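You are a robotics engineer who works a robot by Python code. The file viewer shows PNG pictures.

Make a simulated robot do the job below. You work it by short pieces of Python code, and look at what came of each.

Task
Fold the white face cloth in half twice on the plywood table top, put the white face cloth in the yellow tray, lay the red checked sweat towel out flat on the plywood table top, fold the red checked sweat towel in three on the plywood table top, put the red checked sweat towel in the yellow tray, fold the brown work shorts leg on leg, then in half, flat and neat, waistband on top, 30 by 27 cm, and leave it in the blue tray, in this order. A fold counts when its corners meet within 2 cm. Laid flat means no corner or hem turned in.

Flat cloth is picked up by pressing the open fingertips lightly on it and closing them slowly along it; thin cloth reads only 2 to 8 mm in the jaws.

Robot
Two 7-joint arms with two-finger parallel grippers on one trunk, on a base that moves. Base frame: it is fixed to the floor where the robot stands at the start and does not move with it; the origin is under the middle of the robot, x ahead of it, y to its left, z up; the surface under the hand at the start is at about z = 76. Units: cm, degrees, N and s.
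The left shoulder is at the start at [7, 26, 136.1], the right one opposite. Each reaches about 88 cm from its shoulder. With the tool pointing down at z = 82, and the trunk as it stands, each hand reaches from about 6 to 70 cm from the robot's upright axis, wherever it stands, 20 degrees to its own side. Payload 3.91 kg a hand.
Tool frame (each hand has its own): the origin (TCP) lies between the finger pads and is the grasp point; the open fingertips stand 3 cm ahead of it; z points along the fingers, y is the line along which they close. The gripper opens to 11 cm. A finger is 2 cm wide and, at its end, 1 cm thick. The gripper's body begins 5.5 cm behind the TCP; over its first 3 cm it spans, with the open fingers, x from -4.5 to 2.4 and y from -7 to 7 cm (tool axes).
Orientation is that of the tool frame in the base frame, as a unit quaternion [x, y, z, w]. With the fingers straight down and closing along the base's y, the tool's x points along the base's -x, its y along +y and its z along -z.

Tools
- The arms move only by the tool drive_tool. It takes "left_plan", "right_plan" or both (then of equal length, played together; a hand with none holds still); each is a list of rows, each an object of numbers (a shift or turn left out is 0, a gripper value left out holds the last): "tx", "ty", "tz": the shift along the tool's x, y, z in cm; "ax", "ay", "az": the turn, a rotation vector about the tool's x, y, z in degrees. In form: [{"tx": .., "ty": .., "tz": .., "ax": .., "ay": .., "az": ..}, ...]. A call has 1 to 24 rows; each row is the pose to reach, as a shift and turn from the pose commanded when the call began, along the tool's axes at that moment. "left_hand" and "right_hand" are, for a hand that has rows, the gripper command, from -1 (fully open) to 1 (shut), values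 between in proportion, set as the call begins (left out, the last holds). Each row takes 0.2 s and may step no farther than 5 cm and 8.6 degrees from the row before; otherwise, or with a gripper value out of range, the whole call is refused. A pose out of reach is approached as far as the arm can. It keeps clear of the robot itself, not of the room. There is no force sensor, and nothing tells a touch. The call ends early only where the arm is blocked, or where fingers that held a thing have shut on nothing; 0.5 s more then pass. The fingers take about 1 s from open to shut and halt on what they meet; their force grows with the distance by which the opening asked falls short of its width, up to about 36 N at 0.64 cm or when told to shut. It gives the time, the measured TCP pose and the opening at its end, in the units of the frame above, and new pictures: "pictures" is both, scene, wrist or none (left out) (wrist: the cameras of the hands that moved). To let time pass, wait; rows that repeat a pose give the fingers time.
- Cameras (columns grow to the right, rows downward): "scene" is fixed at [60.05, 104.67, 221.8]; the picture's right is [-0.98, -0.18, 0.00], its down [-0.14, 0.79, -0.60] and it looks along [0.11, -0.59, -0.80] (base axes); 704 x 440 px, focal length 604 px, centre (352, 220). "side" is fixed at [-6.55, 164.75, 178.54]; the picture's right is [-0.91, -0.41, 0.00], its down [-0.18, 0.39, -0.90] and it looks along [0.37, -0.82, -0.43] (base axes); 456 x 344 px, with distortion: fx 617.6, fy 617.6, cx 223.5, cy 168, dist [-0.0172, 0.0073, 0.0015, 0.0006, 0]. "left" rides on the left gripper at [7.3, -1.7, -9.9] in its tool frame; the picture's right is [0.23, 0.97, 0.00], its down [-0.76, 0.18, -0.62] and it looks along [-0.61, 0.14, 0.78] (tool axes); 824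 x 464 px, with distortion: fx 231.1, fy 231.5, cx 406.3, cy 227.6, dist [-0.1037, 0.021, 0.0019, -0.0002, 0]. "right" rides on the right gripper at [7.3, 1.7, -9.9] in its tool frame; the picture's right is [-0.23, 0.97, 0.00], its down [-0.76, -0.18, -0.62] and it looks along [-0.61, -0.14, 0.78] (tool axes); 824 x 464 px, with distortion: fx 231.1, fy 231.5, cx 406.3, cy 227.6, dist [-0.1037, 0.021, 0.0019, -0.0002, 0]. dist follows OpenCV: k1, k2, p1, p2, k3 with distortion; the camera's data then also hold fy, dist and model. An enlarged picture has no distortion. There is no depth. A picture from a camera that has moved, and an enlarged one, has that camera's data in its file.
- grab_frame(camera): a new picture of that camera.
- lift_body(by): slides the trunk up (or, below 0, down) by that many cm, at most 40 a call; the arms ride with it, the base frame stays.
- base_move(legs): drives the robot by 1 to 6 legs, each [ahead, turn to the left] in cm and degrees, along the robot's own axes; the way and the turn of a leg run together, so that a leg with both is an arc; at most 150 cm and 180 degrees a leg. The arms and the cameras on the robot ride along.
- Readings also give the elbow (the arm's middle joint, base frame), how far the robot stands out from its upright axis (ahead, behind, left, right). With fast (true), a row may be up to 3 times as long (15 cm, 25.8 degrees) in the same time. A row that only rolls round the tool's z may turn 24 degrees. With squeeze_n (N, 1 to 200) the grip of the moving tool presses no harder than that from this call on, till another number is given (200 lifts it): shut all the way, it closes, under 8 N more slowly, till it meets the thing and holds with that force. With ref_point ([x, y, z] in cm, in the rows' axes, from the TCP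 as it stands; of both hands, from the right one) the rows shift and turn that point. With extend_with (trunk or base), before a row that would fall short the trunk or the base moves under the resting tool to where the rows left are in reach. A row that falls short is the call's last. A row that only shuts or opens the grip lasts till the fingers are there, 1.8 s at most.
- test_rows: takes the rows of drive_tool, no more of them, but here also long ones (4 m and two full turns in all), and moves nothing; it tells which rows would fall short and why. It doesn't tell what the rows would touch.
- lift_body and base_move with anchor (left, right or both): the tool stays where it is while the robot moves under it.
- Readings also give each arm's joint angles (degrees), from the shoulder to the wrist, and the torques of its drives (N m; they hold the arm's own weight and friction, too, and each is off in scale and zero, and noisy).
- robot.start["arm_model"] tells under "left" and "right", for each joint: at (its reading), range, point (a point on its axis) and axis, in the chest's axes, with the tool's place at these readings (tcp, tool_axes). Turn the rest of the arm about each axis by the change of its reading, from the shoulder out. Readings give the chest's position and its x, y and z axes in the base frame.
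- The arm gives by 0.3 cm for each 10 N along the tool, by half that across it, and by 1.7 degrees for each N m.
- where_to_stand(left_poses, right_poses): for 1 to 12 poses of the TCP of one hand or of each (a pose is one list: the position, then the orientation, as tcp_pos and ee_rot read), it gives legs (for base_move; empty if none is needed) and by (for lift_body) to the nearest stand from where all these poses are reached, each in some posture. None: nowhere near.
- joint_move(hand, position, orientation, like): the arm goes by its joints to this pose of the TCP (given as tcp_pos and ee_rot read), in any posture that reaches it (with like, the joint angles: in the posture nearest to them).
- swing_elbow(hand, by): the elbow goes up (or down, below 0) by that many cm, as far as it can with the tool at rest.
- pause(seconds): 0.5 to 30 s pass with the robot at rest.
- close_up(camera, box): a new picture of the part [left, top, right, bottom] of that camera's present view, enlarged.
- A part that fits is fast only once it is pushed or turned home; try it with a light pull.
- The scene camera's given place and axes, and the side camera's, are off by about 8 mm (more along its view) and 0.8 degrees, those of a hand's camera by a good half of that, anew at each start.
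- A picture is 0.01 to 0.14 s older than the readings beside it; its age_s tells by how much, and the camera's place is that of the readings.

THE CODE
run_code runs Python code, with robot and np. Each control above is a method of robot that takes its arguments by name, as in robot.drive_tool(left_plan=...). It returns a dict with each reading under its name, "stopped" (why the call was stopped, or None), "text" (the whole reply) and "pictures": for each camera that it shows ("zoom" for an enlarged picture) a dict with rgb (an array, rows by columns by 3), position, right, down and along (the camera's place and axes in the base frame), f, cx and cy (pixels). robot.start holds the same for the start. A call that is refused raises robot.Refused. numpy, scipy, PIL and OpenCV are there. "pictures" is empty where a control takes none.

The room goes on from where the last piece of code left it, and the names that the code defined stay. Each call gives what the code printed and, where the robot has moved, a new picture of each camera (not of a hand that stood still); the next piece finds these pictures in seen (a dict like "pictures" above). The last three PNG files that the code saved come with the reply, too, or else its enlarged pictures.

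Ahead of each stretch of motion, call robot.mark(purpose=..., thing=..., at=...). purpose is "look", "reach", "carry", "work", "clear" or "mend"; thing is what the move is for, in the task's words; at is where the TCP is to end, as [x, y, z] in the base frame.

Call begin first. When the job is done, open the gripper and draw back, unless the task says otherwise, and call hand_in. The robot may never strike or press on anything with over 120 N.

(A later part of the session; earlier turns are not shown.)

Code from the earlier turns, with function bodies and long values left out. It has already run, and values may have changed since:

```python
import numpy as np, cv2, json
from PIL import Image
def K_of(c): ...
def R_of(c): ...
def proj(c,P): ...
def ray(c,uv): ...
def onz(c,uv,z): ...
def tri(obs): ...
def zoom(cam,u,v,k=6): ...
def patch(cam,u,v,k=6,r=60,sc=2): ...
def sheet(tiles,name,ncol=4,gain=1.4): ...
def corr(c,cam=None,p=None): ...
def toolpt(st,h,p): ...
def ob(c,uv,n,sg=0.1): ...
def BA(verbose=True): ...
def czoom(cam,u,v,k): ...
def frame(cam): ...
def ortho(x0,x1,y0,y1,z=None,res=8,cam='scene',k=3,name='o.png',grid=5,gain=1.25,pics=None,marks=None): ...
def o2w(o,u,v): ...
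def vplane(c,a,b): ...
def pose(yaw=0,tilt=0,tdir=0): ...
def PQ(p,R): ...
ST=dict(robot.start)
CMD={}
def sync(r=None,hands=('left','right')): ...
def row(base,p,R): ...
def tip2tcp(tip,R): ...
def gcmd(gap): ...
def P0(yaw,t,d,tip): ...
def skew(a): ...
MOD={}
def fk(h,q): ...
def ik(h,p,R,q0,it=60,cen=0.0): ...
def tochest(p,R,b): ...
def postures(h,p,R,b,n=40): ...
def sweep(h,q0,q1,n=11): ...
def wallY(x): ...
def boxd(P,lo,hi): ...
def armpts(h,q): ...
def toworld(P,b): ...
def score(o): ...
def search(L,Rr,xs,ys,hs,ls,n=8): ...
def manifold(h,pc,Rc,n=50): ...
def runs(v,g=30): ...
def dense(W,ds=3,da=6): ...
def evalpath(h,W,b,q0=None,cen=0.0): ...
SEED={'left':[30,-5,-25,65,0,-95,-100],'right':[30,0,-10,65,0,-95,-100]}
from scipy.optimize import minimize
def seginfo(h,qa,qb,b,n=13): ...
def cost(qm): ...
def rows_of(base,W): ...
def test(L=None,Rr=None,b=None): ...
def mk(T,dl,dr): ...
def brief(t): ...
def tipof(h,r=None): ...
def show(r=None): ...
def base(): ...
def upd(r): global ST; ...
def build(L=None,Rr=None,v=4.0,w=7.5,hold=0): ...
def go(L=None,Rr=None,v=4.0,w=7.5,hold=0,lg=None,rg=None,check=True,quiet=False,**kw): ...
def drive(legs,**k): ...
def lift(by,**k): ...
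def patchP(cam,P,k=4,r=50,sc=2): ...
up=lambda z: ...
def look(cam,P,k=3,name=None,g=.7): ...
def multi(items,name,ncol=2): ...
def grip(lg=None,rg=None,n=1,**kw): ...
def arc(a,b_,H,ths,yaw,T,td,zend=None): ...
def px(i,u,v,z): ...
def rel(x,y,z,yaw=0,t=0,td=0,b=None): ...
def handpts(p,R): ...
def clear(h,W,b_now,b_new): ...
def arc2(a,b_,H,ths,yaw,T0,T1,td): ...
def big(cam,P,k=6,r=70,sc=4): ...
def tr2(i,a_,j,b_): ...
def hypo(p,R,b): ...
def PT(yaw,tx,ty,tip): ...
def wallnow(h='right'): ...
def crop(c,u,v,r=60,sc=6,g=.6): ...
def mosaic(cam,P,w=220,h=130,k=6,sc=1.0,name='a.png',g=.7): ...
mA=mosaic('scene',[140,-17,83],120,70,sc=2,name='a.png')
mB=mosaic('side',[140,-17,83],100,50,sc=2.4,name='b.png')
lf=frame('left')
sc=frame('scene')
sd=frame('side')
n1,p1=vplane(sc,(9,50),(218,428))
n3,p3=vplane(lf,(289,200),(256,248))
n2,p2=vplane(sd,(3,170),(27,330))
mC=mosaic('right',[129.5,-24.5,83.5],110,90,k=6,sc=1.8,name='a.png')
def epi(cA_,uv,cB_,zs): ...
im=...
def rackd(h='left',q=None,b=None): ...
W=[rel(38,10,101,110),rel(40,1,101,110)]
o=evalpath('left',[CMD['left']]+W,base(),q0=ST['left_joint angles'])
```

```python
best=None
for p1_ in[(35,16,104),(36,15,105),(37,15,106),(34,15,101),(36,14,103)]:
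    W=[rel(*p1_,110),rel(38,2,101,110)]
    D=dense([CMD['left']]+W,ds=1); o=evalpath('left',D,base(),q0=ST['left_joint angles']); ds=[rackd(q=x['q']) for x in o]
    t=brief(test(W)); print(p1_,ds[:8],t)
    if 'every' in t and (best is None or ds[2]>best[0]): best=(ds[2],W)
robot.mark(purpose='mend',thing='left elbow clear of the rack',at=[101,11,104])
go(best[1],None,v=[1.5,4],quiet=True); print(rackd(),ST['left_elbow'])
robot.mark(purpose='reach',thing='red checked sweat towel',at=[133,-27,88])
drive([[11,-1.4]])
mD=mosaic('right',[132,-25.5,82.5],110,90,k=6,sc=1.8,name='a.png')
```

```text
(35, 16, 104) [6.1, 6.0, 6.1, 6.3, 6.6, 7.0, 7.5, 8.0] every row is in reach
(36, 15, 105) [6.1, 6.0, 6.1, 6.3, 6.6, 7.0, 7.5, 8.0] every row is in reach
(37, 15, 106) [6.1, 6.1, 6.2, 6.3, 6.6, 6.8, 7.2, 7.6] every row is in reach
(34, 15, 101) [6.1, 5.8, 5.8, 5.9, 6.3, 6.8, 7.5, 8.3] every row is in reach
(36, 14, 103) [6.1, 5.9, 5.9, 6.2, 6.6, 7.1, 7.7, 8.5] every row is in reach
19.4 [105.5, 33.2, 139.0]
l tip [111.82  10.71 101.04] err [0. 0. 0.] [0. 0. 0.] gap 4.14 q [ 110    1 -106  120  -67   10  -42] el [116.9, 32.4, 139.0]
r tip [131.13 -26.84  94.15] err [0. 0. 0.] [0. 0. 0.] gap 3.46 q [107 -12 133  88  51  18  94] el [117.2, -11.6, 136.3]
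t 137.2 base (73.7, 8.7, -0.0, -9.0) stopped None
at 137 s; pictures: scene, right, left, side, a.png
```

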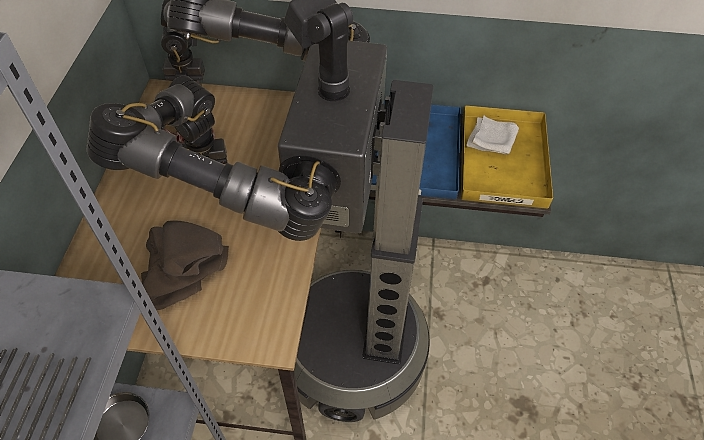

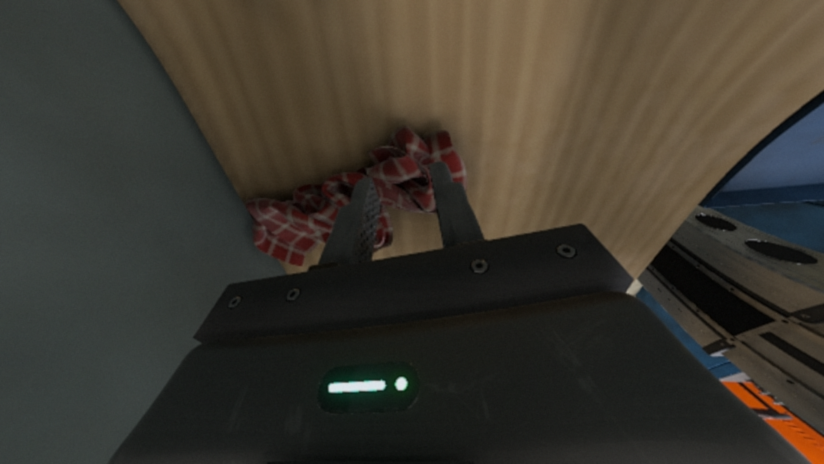

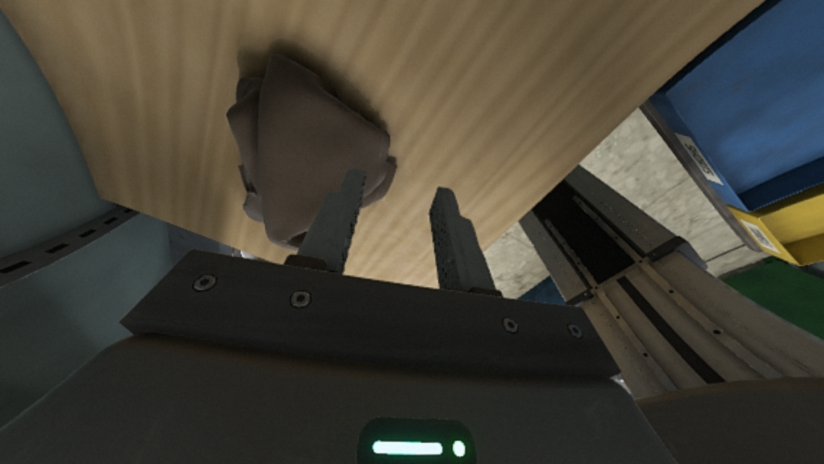

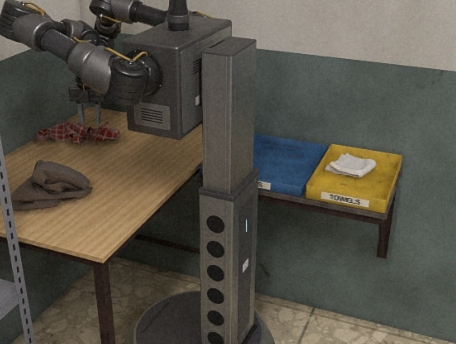

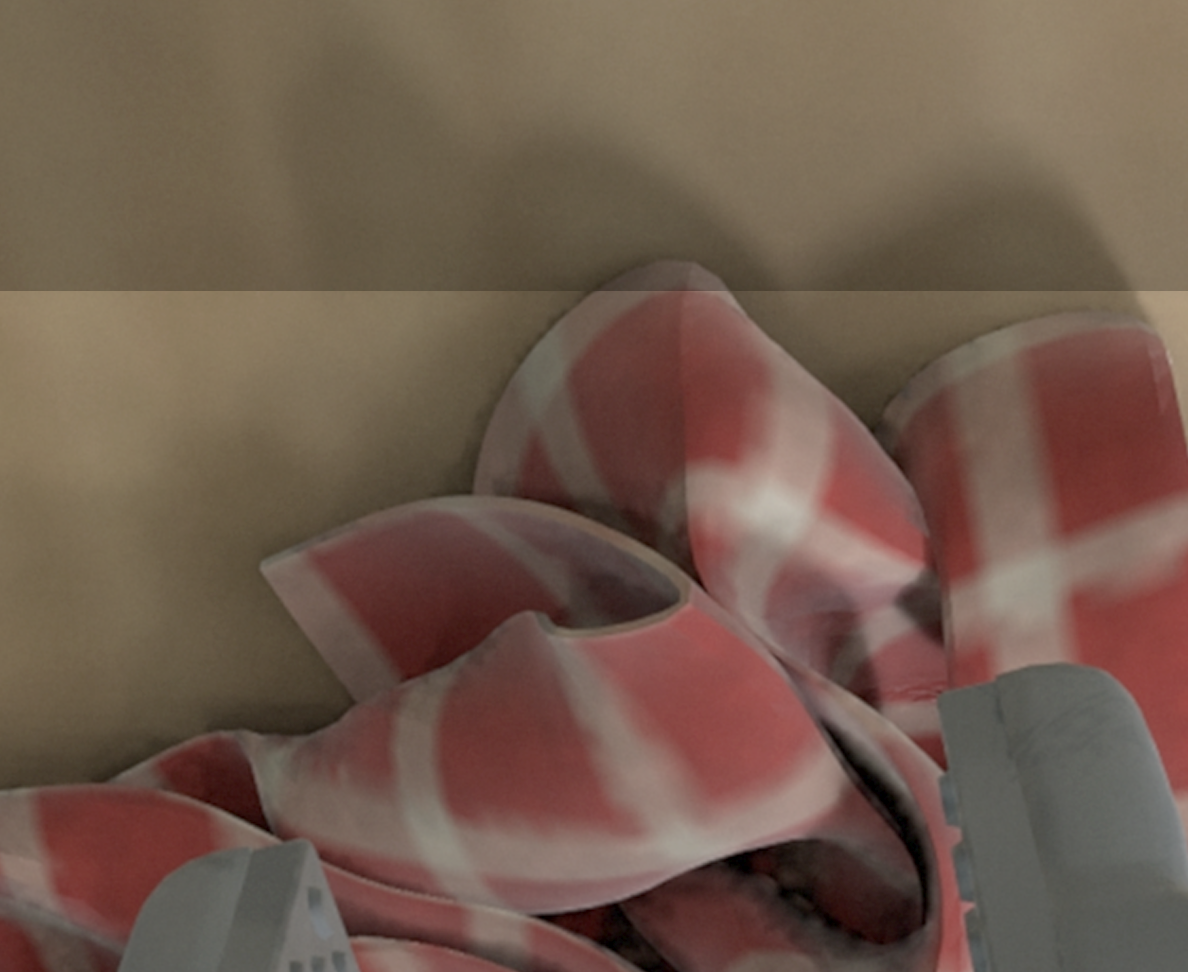

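```python
cs=[mC,mD]
for n,a_,b_ in[('D',(93,443),(262,565)),('apex',(340,470),(690,597)),('ap2',(255,505),(535,615)),('edge mid',(232,367),(440,500)),('short edge',(205,555),(345,688)),('cross',(520,385),(765,515))]: print(n,tr2(0,a_,1,b_))
```

```text
D (array([135.79, -24.1 ,  80.37]), 0.04)
apex (array([131.08, -25.32,  85.14]), 0.04)
ap2 (array([132.61, -24.62,  83.73]), 0.1)
edge mid (array([133.67, -25.01,  81.17]), 0.01)
short edge (array([135.08, -22.75,  80.34]), 0.06)
cross (array([130.34, -25.12,  82.47]), 0.01)
at 137 s; pictures: none, as the robot has not moved
```

```python
g=np.array([131.55,-25.05,83.5])
robot.mark(purpose='reach',thing='red checked sweat towel',at=[131.5,-25,86.5])
go(None,[P0(100,0,0,g+up(4)),P0(100,0,0,g)],v=[3,1.5],rg=2.9)
c=look('right',g,4,'b.png')
grip(None,0,squeeze_n=25)
c=look('right',g,4,'a.png')
```

```text
l tip [111.93  10.7  100.99] err [ 0.11 -0.01 -0.05] [0. 0. 0.] gap 4.14 q [ 110    1 -106  120  -67   10  -42] el [116.8, 32.4, 139.0]
r tip [131.6  -25.06  83.4 ] err [ 0.05 -0.01 -0.1 ] [-0.1 -0.1 -0. ] gap 2.88 q [ 94 -12 134  79  48  11 100] el [118.3, -11.5, 127.6]
t 138.6 base (73.9, 8.7, -0.0, -9.1) stopped None
l tip [111.91  10.71 101.  ] err [ 0.09  0.   -0.04] [0. 0. 0.] gap 4.14 q [ 110    1 -106  120  -67   10  -42] el [116.8, 32.4, 139.0]
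r tip [131.65 -25.07  83.46] err [ 0.1  -0.01 -0.04] [-0.2 -0.  -0.1] gap 0.27 q [ 94 -12 134  79  48  12 101] el [118.3, -11.5, 127.6]
t 140.4 base (73.8, 8.7, -0.0, -9.1) stopped None
at 140 s; pictures: scene, right, side, b.png, a.png
```

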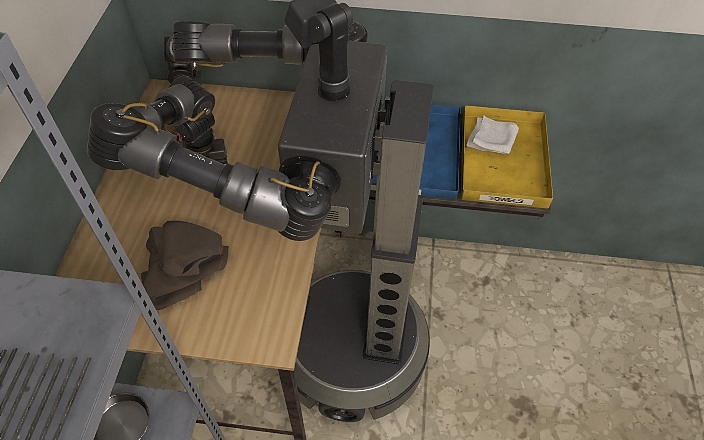

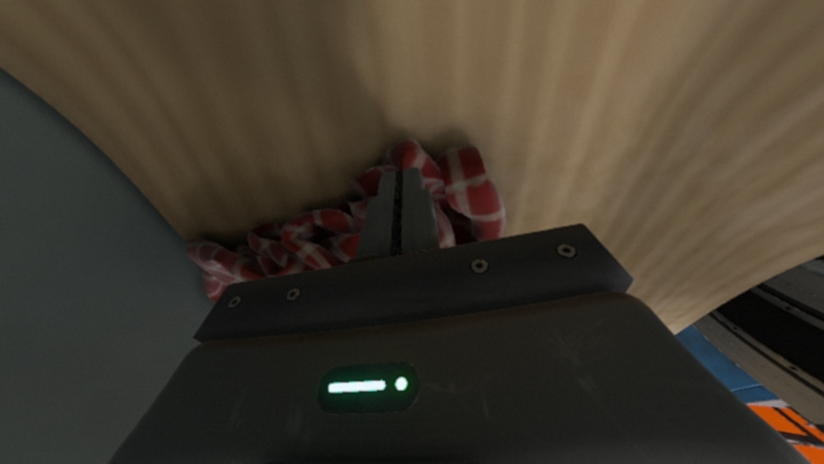

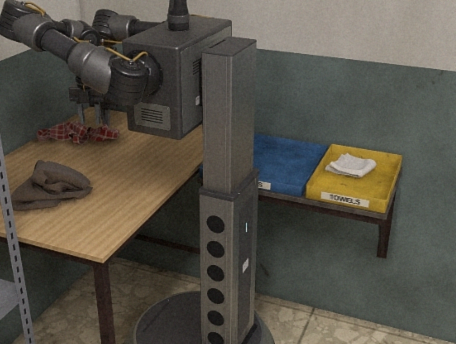

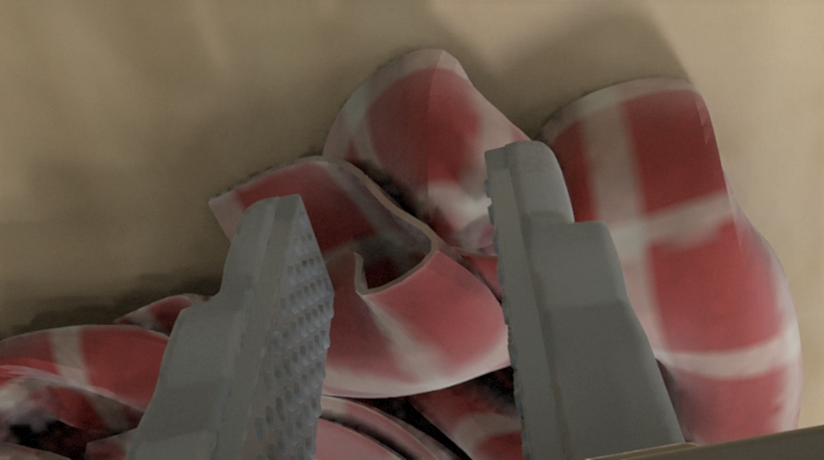

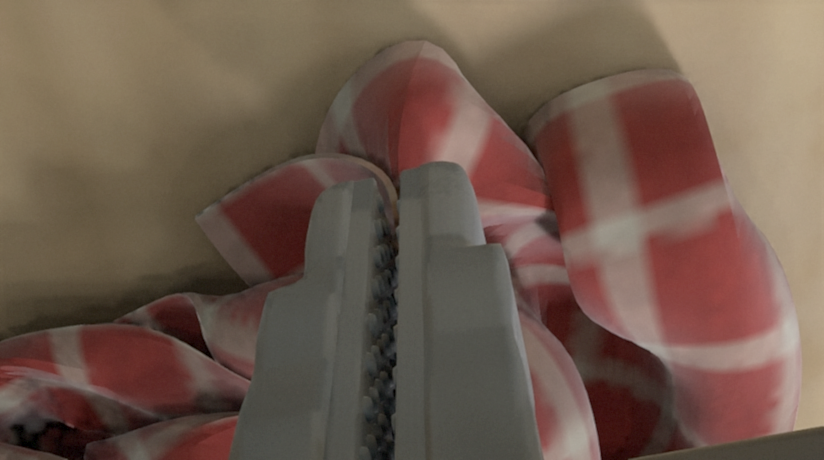

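```python
b6=(73.8,8.7,0,6)
for tip,yaw,t,td in[((52,-18,138),100,60,240),((52,-18,138),100,75,230),((55,-20,138),100,50,250),((50,-16,138),90,70,270),((58,-20,138),100,60,200),((52,-22,136),100,35,260)]:
    W=[rel(55,-30,112,100,0,0,b=b6),rel(54,-26,125,100,t/2,td,b=b6),rel(*tip,yaw,t,td,b=b6)]
    o=evalpath('right',W,b6,q0=ST['right_joint angles'])
    print(tip,yaw,t,td,brief(test(None,W,b6)),score(o),o[-1]['q'].round(0),o[-1]['el'].round(0))
```

```text
(52, -18, 138) 100 60 240 every row is in reach (0.0, 0, 19, 13) [143.  -1. 142. 125.  84.   4.  74.] [106. -18. 171.]
(52, -18, 138) 100 75 230 r:row 3 (row 3: joint 3, 5 at its end ; short by 2.2 cm and 6.0  (1.6, 0, 18, 15) [142.   8. 147. 136.  84.  -8.  51.] [106. -24. 170.]
(55, -20, 138) 100 50 250 every row is in reach (0.0, 0, 18, 14) [140.  -2. 141. 105.  84.  17.  96.] [107. -18. 170.]
(50, -16, 138) 90 70 270 r:row 3 (row 3: joint 3, 5 at its end ; short by 9.0 cm and 22.0  (5.3, 0, 14, 16) [141.   5. 147. 117.  84.  22. 103.] [106. -23. 170.]
(58, -20, 138) 100 60 200 r:row 3 (row 3: the arm would meet the robot's body; short by 10.7 cm and 23.0  (0.0, 0, 28, 8) [145. -23. 140. 133.  69. -31.  71.] [103.  -4. 170.]
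(52, -22, 136) 100 35 260 every row is in reach (0.0, 0, 20, 12) [139.  -8. 136. 103.  84.  28. 101.] [107. -14. 169.]
at 140 s; pictures: scene, side
```

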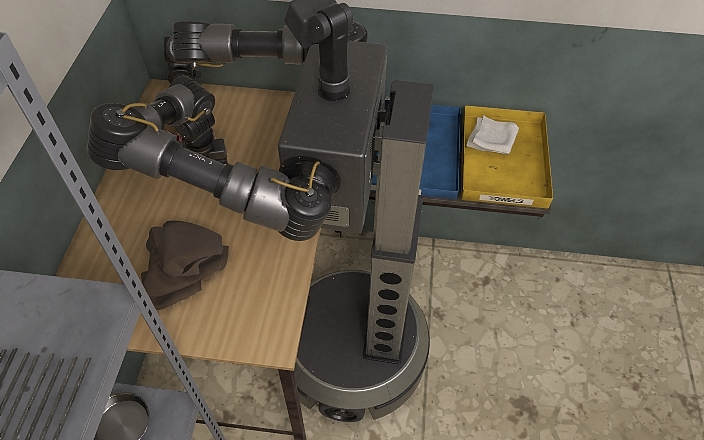

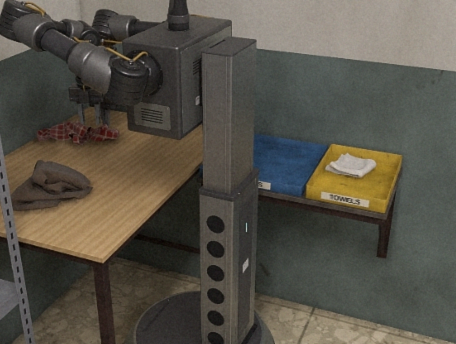

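```python
bs=(42,12,0,6)
q0,e=ik('right',*tochest(*rel(56,-32,113,100,b=bs),bs),ST['right_joint angles']); print(q0,e)
cands=[]
for yaw,t,td in[(0,75,190),(60,75,190),(-60,75,190),(0,60,200)]:
    for j3 in(0,):
        qf,e=ik('right',*tochest(*rel(58,-14,139,yaw,t,td,b=bs),bs),[50,0,-15,80,0,-50,-yaw],cen=.15); print(yaw,t,qf.round(0),round(e,2),toworld(fk('right',qf)[3][3],bs).round(0)); cands.append(qf)
qf=cands[0]
def cost(qm,qf):
    c=0
    for I in(seginfo('right',q0,qm,bs),seginfo('right',qm,qf,bs)):
        c+=I['L']*.1+max(0,I['dev']-15)**2+max(0,I['sink']-2)**2+max(0,16-I['wall'])**2+max(0,I['ymax']-2)**2+max(0,9-I['body'])**2+max(0,108-I['zmin'])**2
    return c
so=minimize(cost,[85,-10,70,25,20,-10,60],args=(qf,),method='SLSQP',bounds=[(a+8,c-8) for a,c in MOD['right']['rng']],options=dict(maxiter=80))
qm=so.x; print(qm,so.fun)
for a_,b_ in((q0,qm),(qm,qf)): print({k:round(float(v),1) for k,v in seginfo('right',a_,b_,bs).items()})
sweep('right',q0,qm,5); sweep('right',qm,qf,5)
```

```text
[111.24 -19.02 129.17  94.46  56.77  17.63  96.33] 0.0013654442389061927
0 75 [  43.   10.  -28.  138.    8. -101.   28.] 0.0 [ 77. -19. 117.]
60 75 [  43.   10.  -28.  138.    8. -101.  -32.] 0.0 [ 77. -19. 117.]
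-60 75 [  43.    9.  -28.  138.    8. -101.   88.] 0.0 [ 77. -19. 117.]
0 60 [  44.  -14.   -4.  132.    6. -115.    5.] 1.46 [ 77.  -5. 118.]
[ 82.42 -15.    36.53  77.53  76.   -79.    59.6 ] 8.97962833518115
{'dev': 14.9, 'sink': 0.0, 'wall': 16.1, 'ymax': -3.9, 'zmin': 116.0, 'xmax': 118.5, 'body': 16.0, 'L': 50.3}
{'dev': 9.0, 'sink': 0.0, 'wall': 26.2, 'ymax': -2.5, 'zmin': 116.7, 'xmax': 118.5, 'body': 16.7, 'L': 39.5}
0.0 tcp [ 56. -32. 110.] elbow [ 42. -16. 148.] wrist [ 56. -32. 129.] z [ 0. -0. -1.]
0.2 tcp [ 64. -42. 116.] elbow [ 43. -17. 144.] wrist [ 56. -39. 133.] z [ 0.4 -0.2 -0.9]
0.5 tcp [ 70. -46. 126.] elbow [ 44. -18. 141.] wrist [ 57. -42. 139.] z [ 0.7 -0.2 -0.7]
0.8 tcp [ 75. -42. 135.] elbow [ 44. -18. 137.] wrist [ 58. -41. 144.] z [ 0.9 -0.1 -0.4]
1.0 tcp [ 76. -31. 140.] elbow [ 44. -18. 134.] wrist [ 59. -35. 146.] z [ 0.9  0.2 -0.4]
0.0 tcp [ 76. -31. 140.] elbow [ 44. -18. 134.] wrist [ 59. -35. 146.] z [ 0.9  0.2 -0.4]
0.2 tcp [ 73. -36. 144.] elbow [ 44. -21. 128.] wrist [ 55. -37. 149.] z [ 1.   0.  -0.2]
0.5 tcp [ 69. -32. 146.] elbow [ 42. -24. 122.] wrist [ 50. -32. 149.] z [ 1.   0.  -0.2]
0.8 tcp [ 63. -23. 142.] elbow [ 39. -28. 116.] wrist [ 45. -24. 146.] z [ 1.   0.1 -0.2]
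1.0 tcp [ 55. -15. 134.] elbow [ 35. -31. 111.] wrist [ 37. -18. 139.] z [ 1.   0.2 -0.3]
at 140 s; pictures: none, as the robot has not moved
```

```python
bs=(28,13,0,6)
def cost1(qf):
    I=seginfo('right',q0,qf,bs); p,R,_,_=fk('right',qf); w=toworld(p[None],bs)[0]
    return max(0,I['dev']-16.5)**2+max(0,I['sink']-2)**2+max(0,16-I['wall'])**2+max(0,9-I['body'])**2+.05*max(0,qf[2]+5)**2+.1*(w[2]-139)**2+.02*(p[0]-68)**2+.02*(p[1]+18)**2+.0003*(qf[6]-20)**2+.001*qf[4]**2
so=minimize(cost1,[60,-10,0,90,30,-70,30],method='SLSQP',bounds=[(a+10,c-10) for a,c in MOD['right']['rng']],options=dict(maxiter=100))
qf=so.x; print(qf,so.fun,{k:round(float(v),1) for k,v in seginfo('right',q0,qf,bs).items()}); sweep('right',q0,qf,7)
```

```text
[ 97.8   -9.67  -4.47  12.    74.   -78.8   19.99] 8.72625014220127 {'dev': 16.8, 'sink': 0.0, 'wall': 20.7, 'ymax': -2.3, 'zmin': 116.0, 'xmax': 109.6, 'body': 16.0, 'L': 72.2}
0.0 tcp [ 56. -32. 110.] elbow [ 42. -16. 148.] wrist [ 56. -32. 129.] z [ 0. -0. -1.]
0.2 tcp [ 68. -41. 122.] elbow [ 42. -17. 147.] wrist [ 60. -37. 139.] z [ 0.4 -0.2 -0.9]
0.3 tcp [ 76. -43. 136.] elbow [ 43. -19. 147.] wrist [ 62. -38. 148.] z [ 0.7 -0.3 -0.6]
0.5 tcp [ 80. -38. 146.] elbow [ 43. -19. 147.] wrist [ 64. -34. 155.] z [ 0.8 -0.2 -0.5]
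0.7 tcp [ 82. -30. 147.] elbow [ 43. -20. 146.] wrist [ 66. -29. 158.] z [ 0.8 -0.1 -0.6]
0.8 tcp [ 81. -26. 142.] elbow [ 43. -20. 146.] wrist [ 68. -24. 156.] z [ 0.7 -0.1 -0.7]
1.0 tcp [ 77. -26. 134.] elbow [ 43. -19. 144.] wrist [ 69. -22. 151.] z [ 0.4 -0.2 -0.9]
at 140 s; pictures: none, as the robot has not moved
```

```python
print(ST['text'])
from PIL import Image
f=robot.grab_frame(camera='scene'); Image.fromarray(f['pictures']['scene']['rgb']).resize((1408,880)).save('a.png')
f=robot.grab_frame(camera='side'); Image.fromarray(f['pictures']['side']['rgb']).resize((912,688)).save('b.png')
f=robot.grab_frame(camera='right'); Image.fromarray(f['pictures']['right']['rgb']).save('c.png')
```

```text
time: 140.4
left_tcp_pos: [111.91, 10.71, 104.0]
left_ee_rot: [0.82, -0.573, 0.0, 0.001]
left_finger_gap: 4.14
left_joint angles: [109.6, 1.1, -105.6, 119.8, -67.2, 9.7, -41.9]
left_joint torques: [17.18, 1.14, 8.96, 3.22, 0.13, 0.39, 0.16]
left_elbow: [116.8, 32.4, 139.0]
right_tcp_pos: [131.65, -25.06, 86.46]
right_ee_rot: [0.765, -0.643, 0.001, 0.001]
right_finger_gap: 0.27
right_joint angles: [94.0, -12.2, 133.7, 78.7, 48.2, 11.6, 100.7]
right_joint torques: [31.5, 1.26, -5.96, -2.29, 0.18, 0.0, 0.18]
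right_elbow: [118.3, -11.5, 127.6]
right joints allow a turn about the tool's z of: [80.0, -290.0]
trunk travel left (down, up): [-78.1, 15.9]
robot x, y, heading: [73.91, 8.96, -0.0]
stands out: [64.0, 28.0, 32.0, 44.0]
chest position: [73.85, 8.68, 127.07]
chest axes: [[1.0, -0.0006, -0.0002], [0.0006, 1.0, 0.0001], [0.0002, -0.0001, 1.0]]
at 140 s; pictures: a.png, b.png, c.png
```

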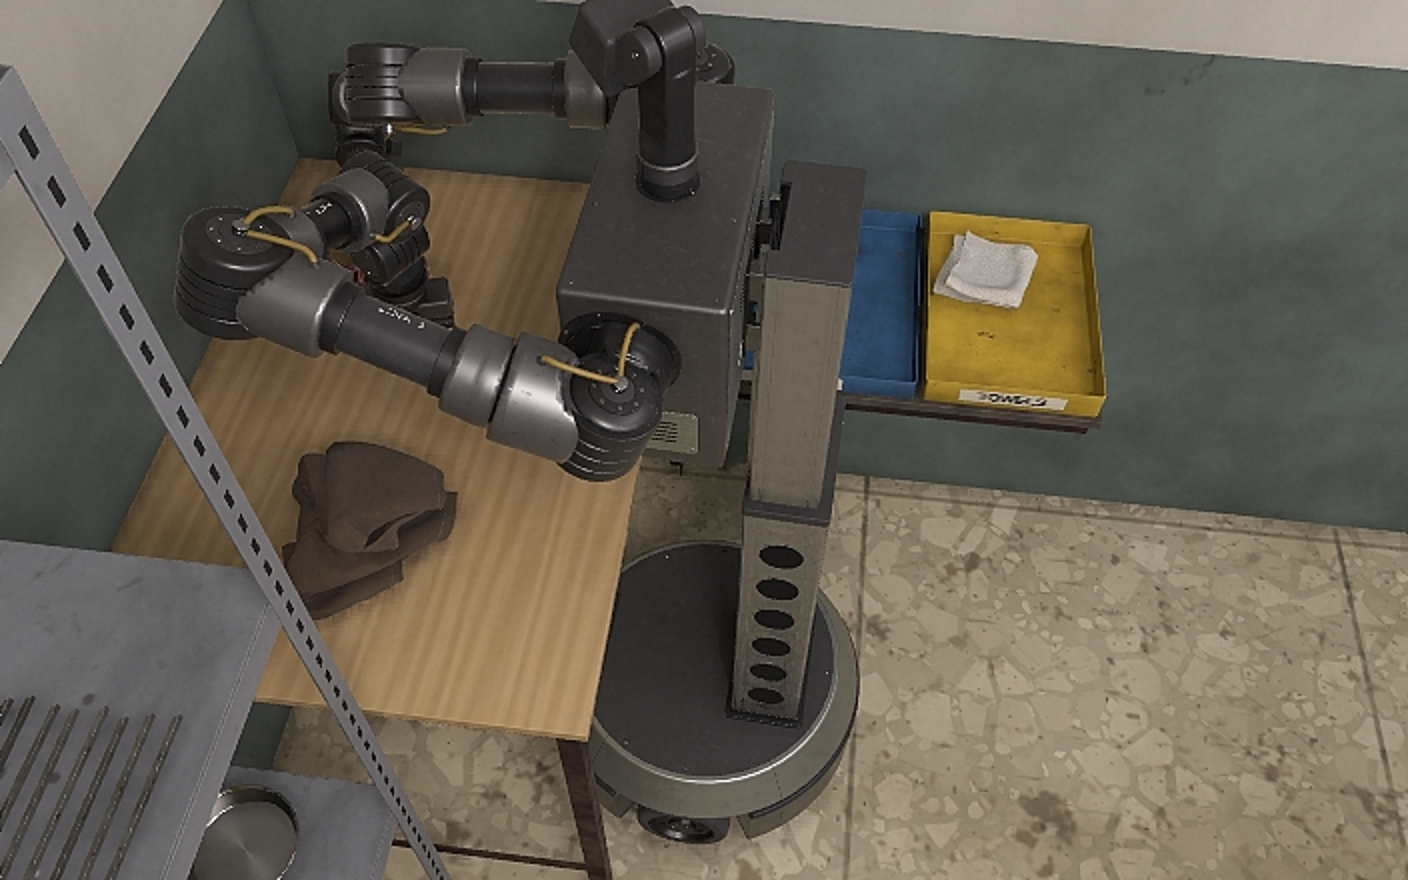

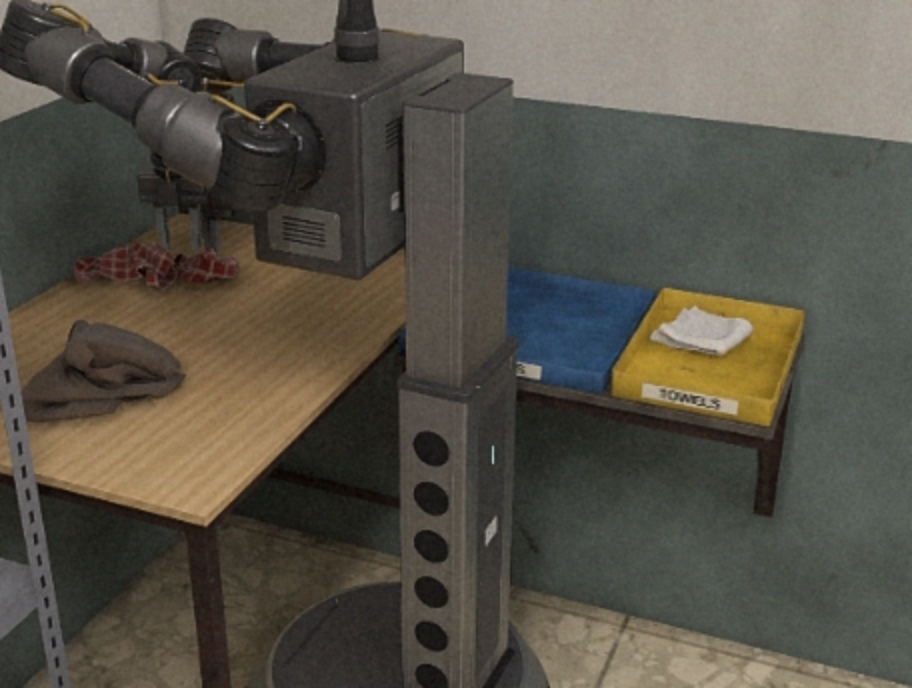

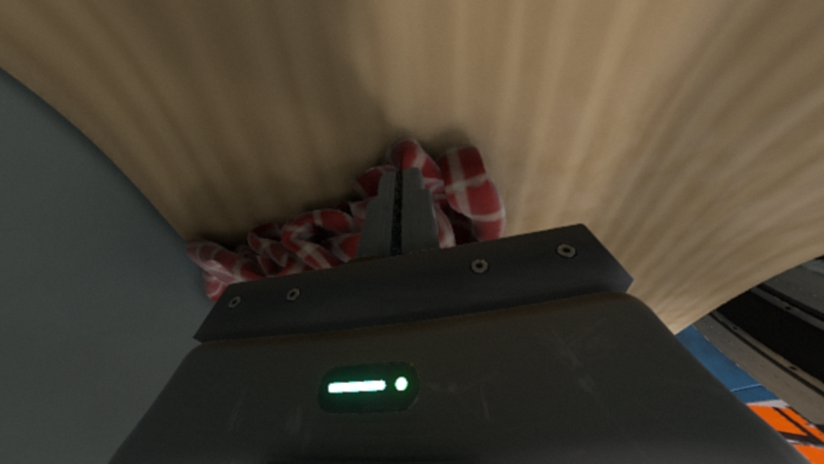

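```python
print(robot.start['text'][:2500])
for h in ('left','right'):
    print(h, MOD[h]['rng'].tolist())
    p,R,A,P=fk(h,np.zeros(7)); print(p.round(1),R.round(1).tolist()); print(np.c_[A,P].round(1))
print(SEED)
```

```text
time: 0.0
left_tcp_pos: [52.62, 4.0, 104.77]
left_ee_rot: [0.0, 1.0, 0.0, 0.0]
left_finger_gap: 11.0
left_joint angles: [110.8, -6.5, -139.3, 90.9, -38.0, 19.9, -172.5]
left_joint torques: [21.34, 1.0, 6.68, 1.06, 0.15, 0.53, 0.26]
left_elbow: [42.8, 19.7, 147.2]
right_tcp_pos: [48.63, -40.49, 102.14]
right_ee_rot: [0.0, 1.0, 0.0, 0.0]
right_finger_gap: 11.0
right_joint angles: [111.3, -1.4, 144.8, 105.4, 33.4, 8.6, 172.5]
right_joint torques: [28.67, -0.29, -4.55, -2.05, 0.15, 0.05, 0.23]
right_elbow: [43.2, -26.9, 147.5]
trunk travel left (down, up): [-87.1, 6.9]
robot x, y, heading: [-0.2, 0.32, 0.0]
stands out: [57.0, 28.0, 32.0, 48.0]
chest position: [0.03, -0.02, 136.13]
chest axes: [[1.0, 0.0, -0.0002], [0.0, 1.0, 0.0001], [0.0002, -0.0001, 1.0]]
left [[-66.0, 170.0], [-23.0, 147.0], [-147.0, 147.0], [2.0, 144.0], [-84.0, 84.0], [-115.0, 115.0], [-172.0, 172.0]]
[  7.   26.  -87.8] [[-1.0, -0.0, 0.0], [-0.0, 1.0, -0.0], [-0.0, -0.0, -1.0]]
[[  0.   -1.    0.    7.   18.8   0. ]
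 [  1.    0.    0.    7.   26.    0. ]
 [ -0.    0.    1.    7.   26.  -11.3]
 [  0.   -1.    0.   10.1  26.  -37.8]
 [  1.    0.    0.    7.   26.  -61. ]
 [  0.   -1.    0.    7.   26.  -68.8]
 [ -0.    0.    1.    7.   26.  -74.3]]
right [[-66.0, 170.0], [-23.0, 147.0], [-147.0, 147.0], [2.0, 144.0], [-84.0, 84.0], [-115.0, 115.0], [-172.0, 172.0]]
[  7.  -26.  -87.8] [[-1.0, -0.0, 0.0], [-0.0, 1.0, -0.0], [-0.0, -0.0, -1.0]]
[[  0.   -1.    0.    7.  -18.8   0. ]
 [ -1.   -0.   -0.    7.  -26.    0. ]
 [  0.   -0.   -1.    7.  -26.  -11.3]
 [  0.   -1.    0.   10.1 -26.  -37.8]
 [ -1.   -0.   -0.    7.  -26.  -61. ]
 [  0.   -1.    0.    7.  -26.  -68.8]
 [  0.   -0.   -1.    7.  -26.  -74.3]]
{'left': [30, -5, -25, 65, 0, -95, -100], 'right': [30, 0, -10, 65, 0, -95, -100]}
at 140 s; pictures: none, as the robot has not moved
```

```python
o=ortho(60,158,-52,52,res=7,name='a.png')
qL=ST['left_joint angles']; qR=ST['right_joint angles']
b0=(0,40,0,6)
def R_(x,y,z,yaw,t=0,td=0): return rel(x,y,z,yaw,t,td,b=b0)
def ev(h,W,q0):
    o=evalpath(h,W,b0,q0=q0); return score(o),o[-1]['q'].round().astype(int).tolist(),(o[-1]['el']-[0,40,0]).round().tolist()
r0=R_(57.8,-33.8,98.6,100); l0=R_(38,2,116,110)
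for x in (45,50,55):
  for (y,z,t) in ((-27,115,0),(-20,115,25),(-18,118,35)):
    print('R hold',x,y,z,t,ev('right',[r0,R_(x,y,z,100,t,270)],qR))
for x in (45,50,55):
  for t in (60,75,90):
    print('L grasp',x,t,ev('left',[l0,R_(x,-5,100,90,45,90),R_(x,-17,93,90,t,90)],qL))
for x in (45,50,55):
  for t,td in ((50,270),(65,270),(80,270),(65,240),(80,240),(80,210)):
    print('R grasp',x,t,td,ev('right',[r0,R_(x,-27,112,100),R_(x,-24,100,td-180,t*.7,td),R_(x,-9,93,td-180,t,td)],qR))
```

```text
R hold 45 -27 115 0 ((0.1, 0, 58, 13), [127, -23, 147, 123, 40, 10, 83], [37.0, -13.0, 162.0])
R hold 45 -20 115 25 ((0.0, 4, 58, 15), [119, -19, 137, 121, 71, 7, 80], [40.0, -16.0, 158.0])
R hold 45 -18 118 35 ((0.0, 7, 58, 15), [121, -14, 139, 121, 77, 10, 78], [40.0, -19.0, 159.0])
R hold 50 -27 115 0 ((0.0, 0, 58, 13), [124, -23, 144, 112, 43, 16, 90], [38.0, -13.0, 160.0])
R hold 50 -20 115 25 ((0.0, 6, 58, 15), [117, -17, 139, 109, 70, 10, 89], [41.0, -17.0, 157.0])
R hold 50 -18 118 35 ((0.0, 6, 58, 16), [119, -12, 141, 108, 77, 12, 89], [41.0, -20.0, 158.0])
R hold 55 -27 115 0 ((0.0, 0, 58, 14), [118, -23, 138, 99, 51, 20, 98], [39.0, -13.0, 157.0])
R hold 55 -20 115 25 ((0.0, 6, 58, 16), [116, -14, 141, 96, 69, 14, 99], [42.0, -19.0, 156.0])
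R hold 55 -18 118 35 ((0.0, 3, 57, 17), [117, -9, 144, 95, 75, 15, 99], [42.0, -22.0, 157.0])
L grasp 45 60 ((0.0, 17, 85, 17), [57, 7, -109, 73, -6, 6, -124], [38.0, 27.0, 121.0])
L grasp 45 75 ((0.0, 17, 86, 16), [49, 7, -106, 64, 5, 23, -130], [35.0, 28.0, 116.0])
L grasp 45 90 ((0.0, 17, 86, 12), [40, 2, -100, 46, 13, 45, -131], [31.0, 24.0, 113.0])
L grasp 50 60 ((0.0, 17, 85, 17), [59, 3, -109, 62, -7, 16, -123], [39.0, 25.0, 122.0])
L grasp 50 75 ((0.0, 17, 86, 15), [50, 2, -104, 51, 3, 32, -127], [36.0, 25.0, 117.0])
L grasp 50 90 ((0.0, 16, 86, 10), [41, -7, -95, 23, 10, 59, -130], [31.0, 18.0, 114.0])
L grasp 55 60 ((0.0, 17, 84, 16), [59, -2, -109, 45, -9, 27, -122], [39.0, 21.0, 122.0])
L grasp 55 75 ((0.0, 17, 85, 13), [51, -6, -103, 28, 1, 47, -126], [35.0, 19.0, 118.0])
L grasp 55 90 ((2.6, 0, 87, 10), [44, -16, -90, 2, 0, 70, -136], [32.0, 12.0, 117.0])
R grasp 45 50 270 ((0.1, 0, 52, 14), [79, -11, 147, 85, 81, -15, 94], [43.0, -20.0, 132.0])
R grasp 45 65 270 ((3.7, 0, 48, 14), [74, -8, 147, 74, 84, -14, 97], [42.0, -22.0, 129.0])
R grasp 45 80 270 ((8.4, 0, 46, 14), [68, -6, 147, 62, 84, -17, 104], [41.0, -24.0, 126.0])
R grasp 45 65 240 ((4.9, 0, 50, 14), [73, -15, 147, 91, 84, -46, 103], [42.0, -18.0, 129.0])
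R grasp 45 80 240 ((8.9, 0, 48, 14), [65, -12, 147, 75, 84, -49, 107], [40.0, -20.0, 124.0])
R grasp 45 80 210 ((13.5, 0, 54, 11), [53, -23, 141, 76, 84, -100, 117], [34.0, -13.0, 119.0])
R grasp 50 50 270 ((0.0, 0, 52, 14), [78, -9, 147, 72, 78, -11, 106], [43.0, -22.0, 132.0])
R grasp 50 65 270 ((2.7, 0, 48, 14), [71, -5, 147, 58, 84, -14, 109], [42.0, -25.0, 128.0])
R grasp 50 80 270 ((6.9, 0, 46, 14), [51, 4, 90, 2, 83, -82, 147], [36.0, -31.0, 118.0])
R grasp 50 65 240 ((2.8, 0, 50, 14), [72, -12, 147, 82, 84, -45, 108], [42.0, -20.0, 128.0])
R grasp 50 80 240 ((12.4, 0, 48, 14), [66, -8, 147, 67, 84, -44, 112], [40.0, -22.0, 124.0])
R grasp 50 80 210 ((13.2, 0, 53, 12), [55, -23, 136, 74, 84, -100, 123], [35.0, -13.0, 120.0])
R grasp 55 50 270 ((0.0, 0, 52, 15), [76, -6, 147, 55, 77, -7, 118], [43.0, -24.0, 130.0])
R grasp 55 65 270 ((1.6, 0, 47, 15), [55, 8, 147, 3, 84, -13, 143], [36.0, -33.0, 119.0])
R grasp 55 80 270 ((5.0, 0, 46, 15), [52, -1, 80, 9, 60, -93, 172], [37.0, -29.0, 119.0])
R grasp 55 65 240 ((0.5, 0, 50, 15), [71, -8, 147, 71, 84, -43, 114], [42.0, -22.0, 127.0])
R grasp 55 80 240 ((11.4, 0, 48, 15), [61, -3, 147, 48, 84, -46, 121], [39.0, -26.0, 121.0])
R grasp 55 80 210 ((12.2, 0, 53, 12), [58, -23, 132, 73, 84, -98, 128], [36.0, -13.0, 121.0])
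at 140 s; pictures: a.png
```

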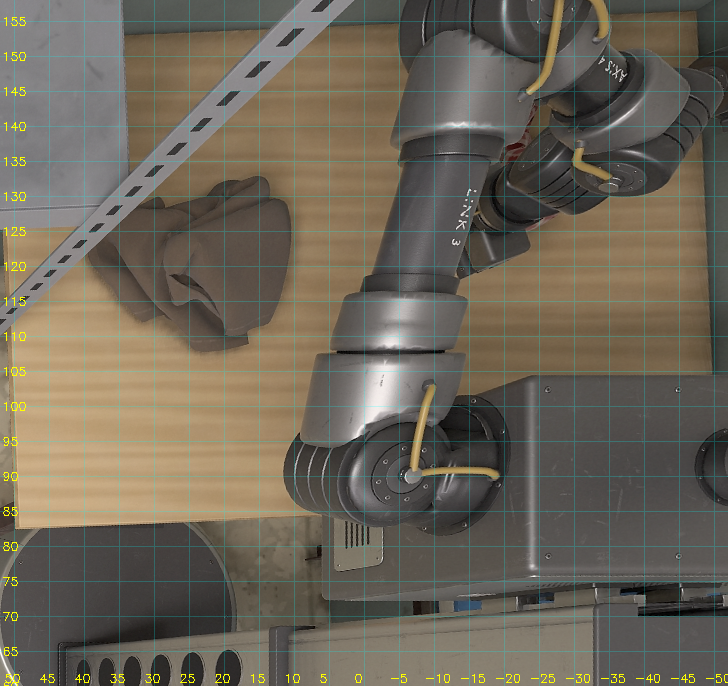

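```python
def simlegs(b,legs,n=6):
    x,y,h=b[:3]; out=[]
    for d,t in legs:
        for i in range(n):
            hm=np.radians(h+t/n/2); x+=d/n*np.cos(hm); y+=d/n*np.sin(hm); h+=t/n; out.append((x,y,h,b[3]))
    return out
legs=[[-12,-26],[-44,16]]
for b in simlegs((73.8,8.7,0,6),legs,4):
    print(np.round(b,1), toworld(np.array([50,-20,0]),b)[:2].round(1), toworld(np.array([48,-32,0]),b)[:2].round(1))
robot.mark(purpose='carry',thing='red checked sweat towel',at=[123.8,-12.5,103])
go(None,[rel(56,-31,91,100,5,270),rel(50,-20,100,100,25,270)],v=3.5)
lift(15)
cs=multi([('scene',(128,-14,98),3),('side',(128,-14,98),3),('left',(124,-12,100),1.5)],'a.png')
```

```text
[70.8  8.9 -6.5  6. ] [118.2 -16.7] [114.9 -28.4]
[ 67.8   9.4 -13.    6. ] [112.1 -21.4] [107.4 -32.6]
[ 65.   10.2 -19.5   6. ] [105.4 -25.3] [ 99.5 -36. ]
[ 62.2  11.4 -26.    6. ] [ 98.4 -28.5] [ 91.3 -38.4]
[ 52.2  15.9 -22.    6. ] [ 91.  -21.4] [ 84.7 -31.8]
[ 41.8  19.6 -18.    6. ] [ 83.2 -14.9] [ 77.6 -25.7]
[ 31.2  22.6 -14.    6. ] [74.9 -8.9] [ 70.1 -20. ]
[ 20.5  24.9 -10.    6. ] [66.2 -3.4] [ 62.2 -14.9]
l tip [111.94  10.67 100.98] err [ 0.13 -0.04 -0.06] [ 0.1  0.1 -0. ] gap 4.14 q [ 110    1 -106  120  -67   10  -42] el [116.8, 32.4, 139.0]
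r tip [123.85 -11.31  99.96] err [ 0.05 -0.01 -0.04] [ 0.  -0.  -0.1] gap 0.27 q [117 -18 138 109  72  10  90] el [114.5, -7.8, 141.7]
t 142.5 base (73.9, 8.6, -0.0, -9.1) stopped None
l tip [111.93  10.74 115.88] err [0. 0. 0.] [0. 0. 0.] gap 4.14 q [ 109    1 -106  120  -67    9  -42] el [116.9, 32.4, 153.9]
r tip [123.9  -11.36 114.9 ] err [0. 0. 0.] [0. 0. 0.] gap 0.27 q [117 -17 138 109  70  10  90] el [114.6, -8.1, 157.0]
t 145.3 base (73.9, 8.7, -0.0, 6.1) stopped None
at 146 s; pictures: scene, right, left, side, a.png
```

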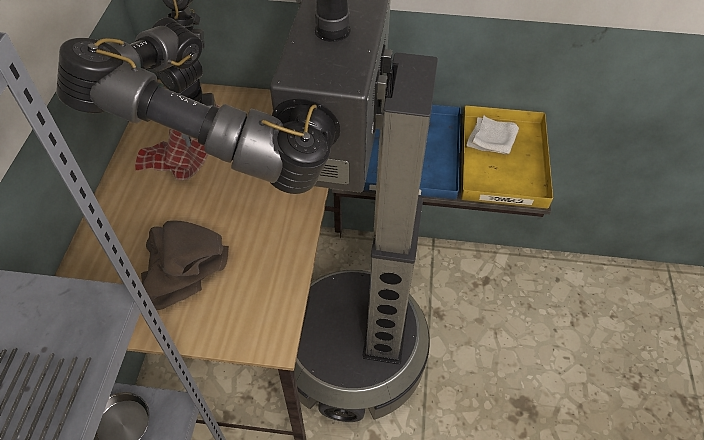

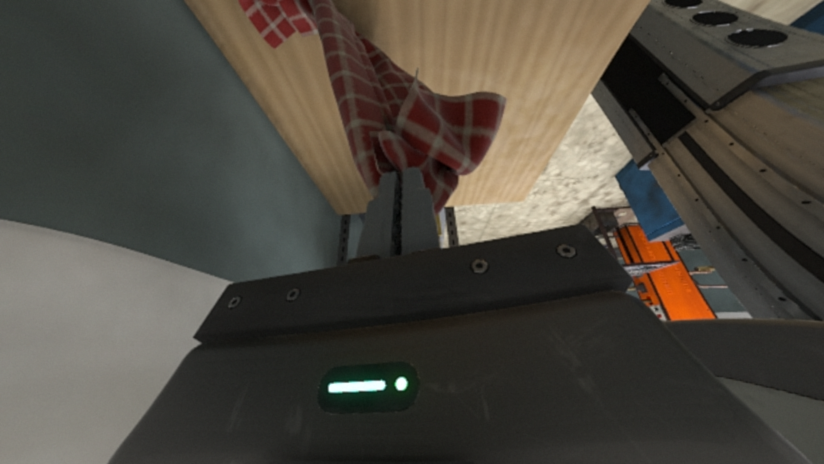

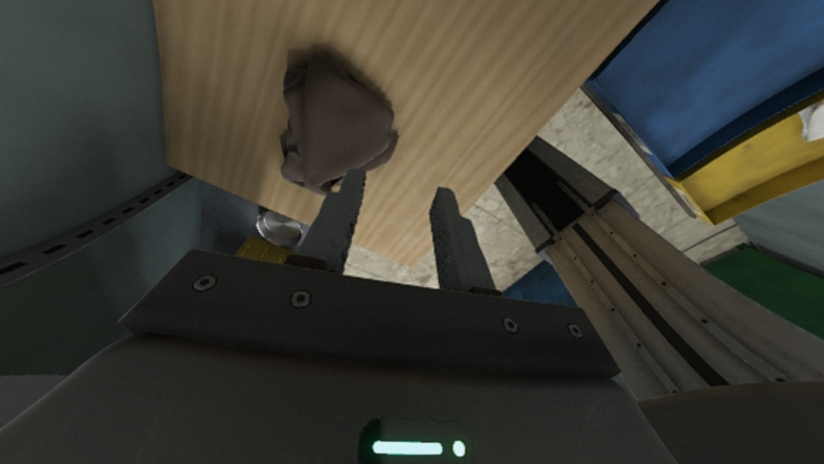

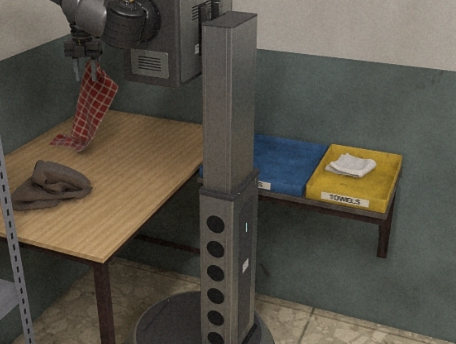

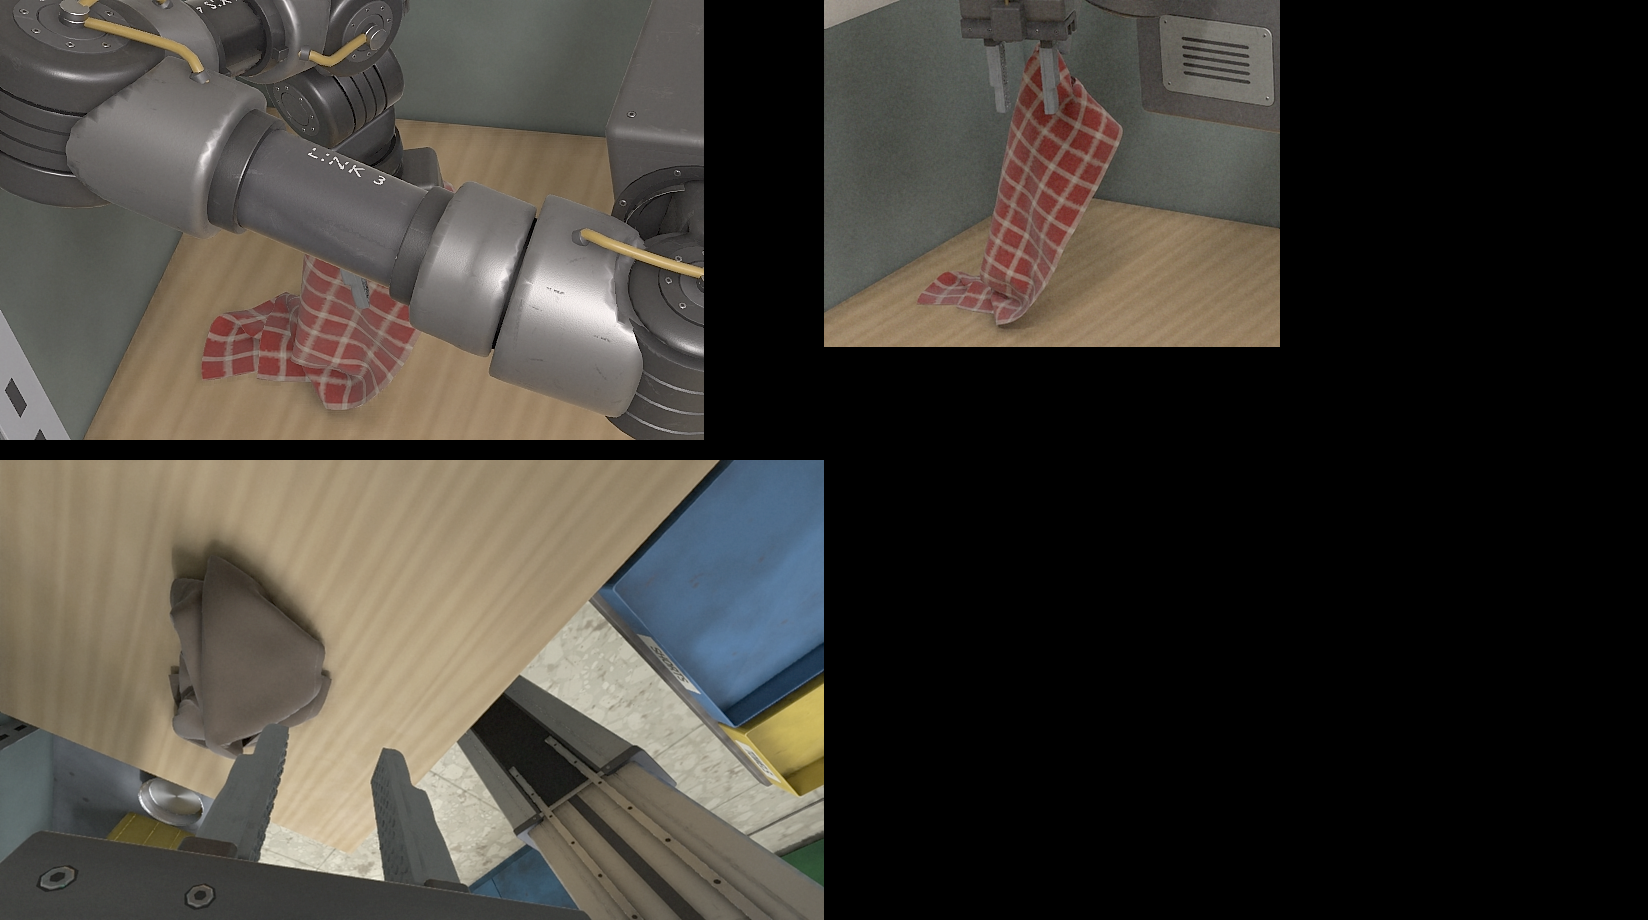

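```python
robot.mark(purpose='carry',thing='red checked sweat towel',at=[66,0,118])
drive([[-12,-27],[-45,17]])
robot.pause(seconds=1.0)
tp=tipof('right'); print(tp)
cs=multi([('scene',tp-up(25),3),('side',tp-up(25),2),('right',tp-up(25),2)],'a.png')
```

```text
l tip [ 57.64  20.92 115.96] err [0. 0. 0.] [0. 0. 0.] gap 4.14 q [ 109    1 -106  120  -67   10  -42] el [66.1, 41.5, 154.0]
r tip [ 65.69  -2.8  114.93] err [0. 0. 0.] [0. 0. 0.] gap 0.27 q [117 -17 138 109  70  10  90] el [57.0, 2.0, 157.0]
t 150.3 base (19.8, 25.3, -9.7, 6.1) stopped None
[ 65.69  -2.8  114.93]
at 155 s; pictures: scene, right, left, side, a.png
```

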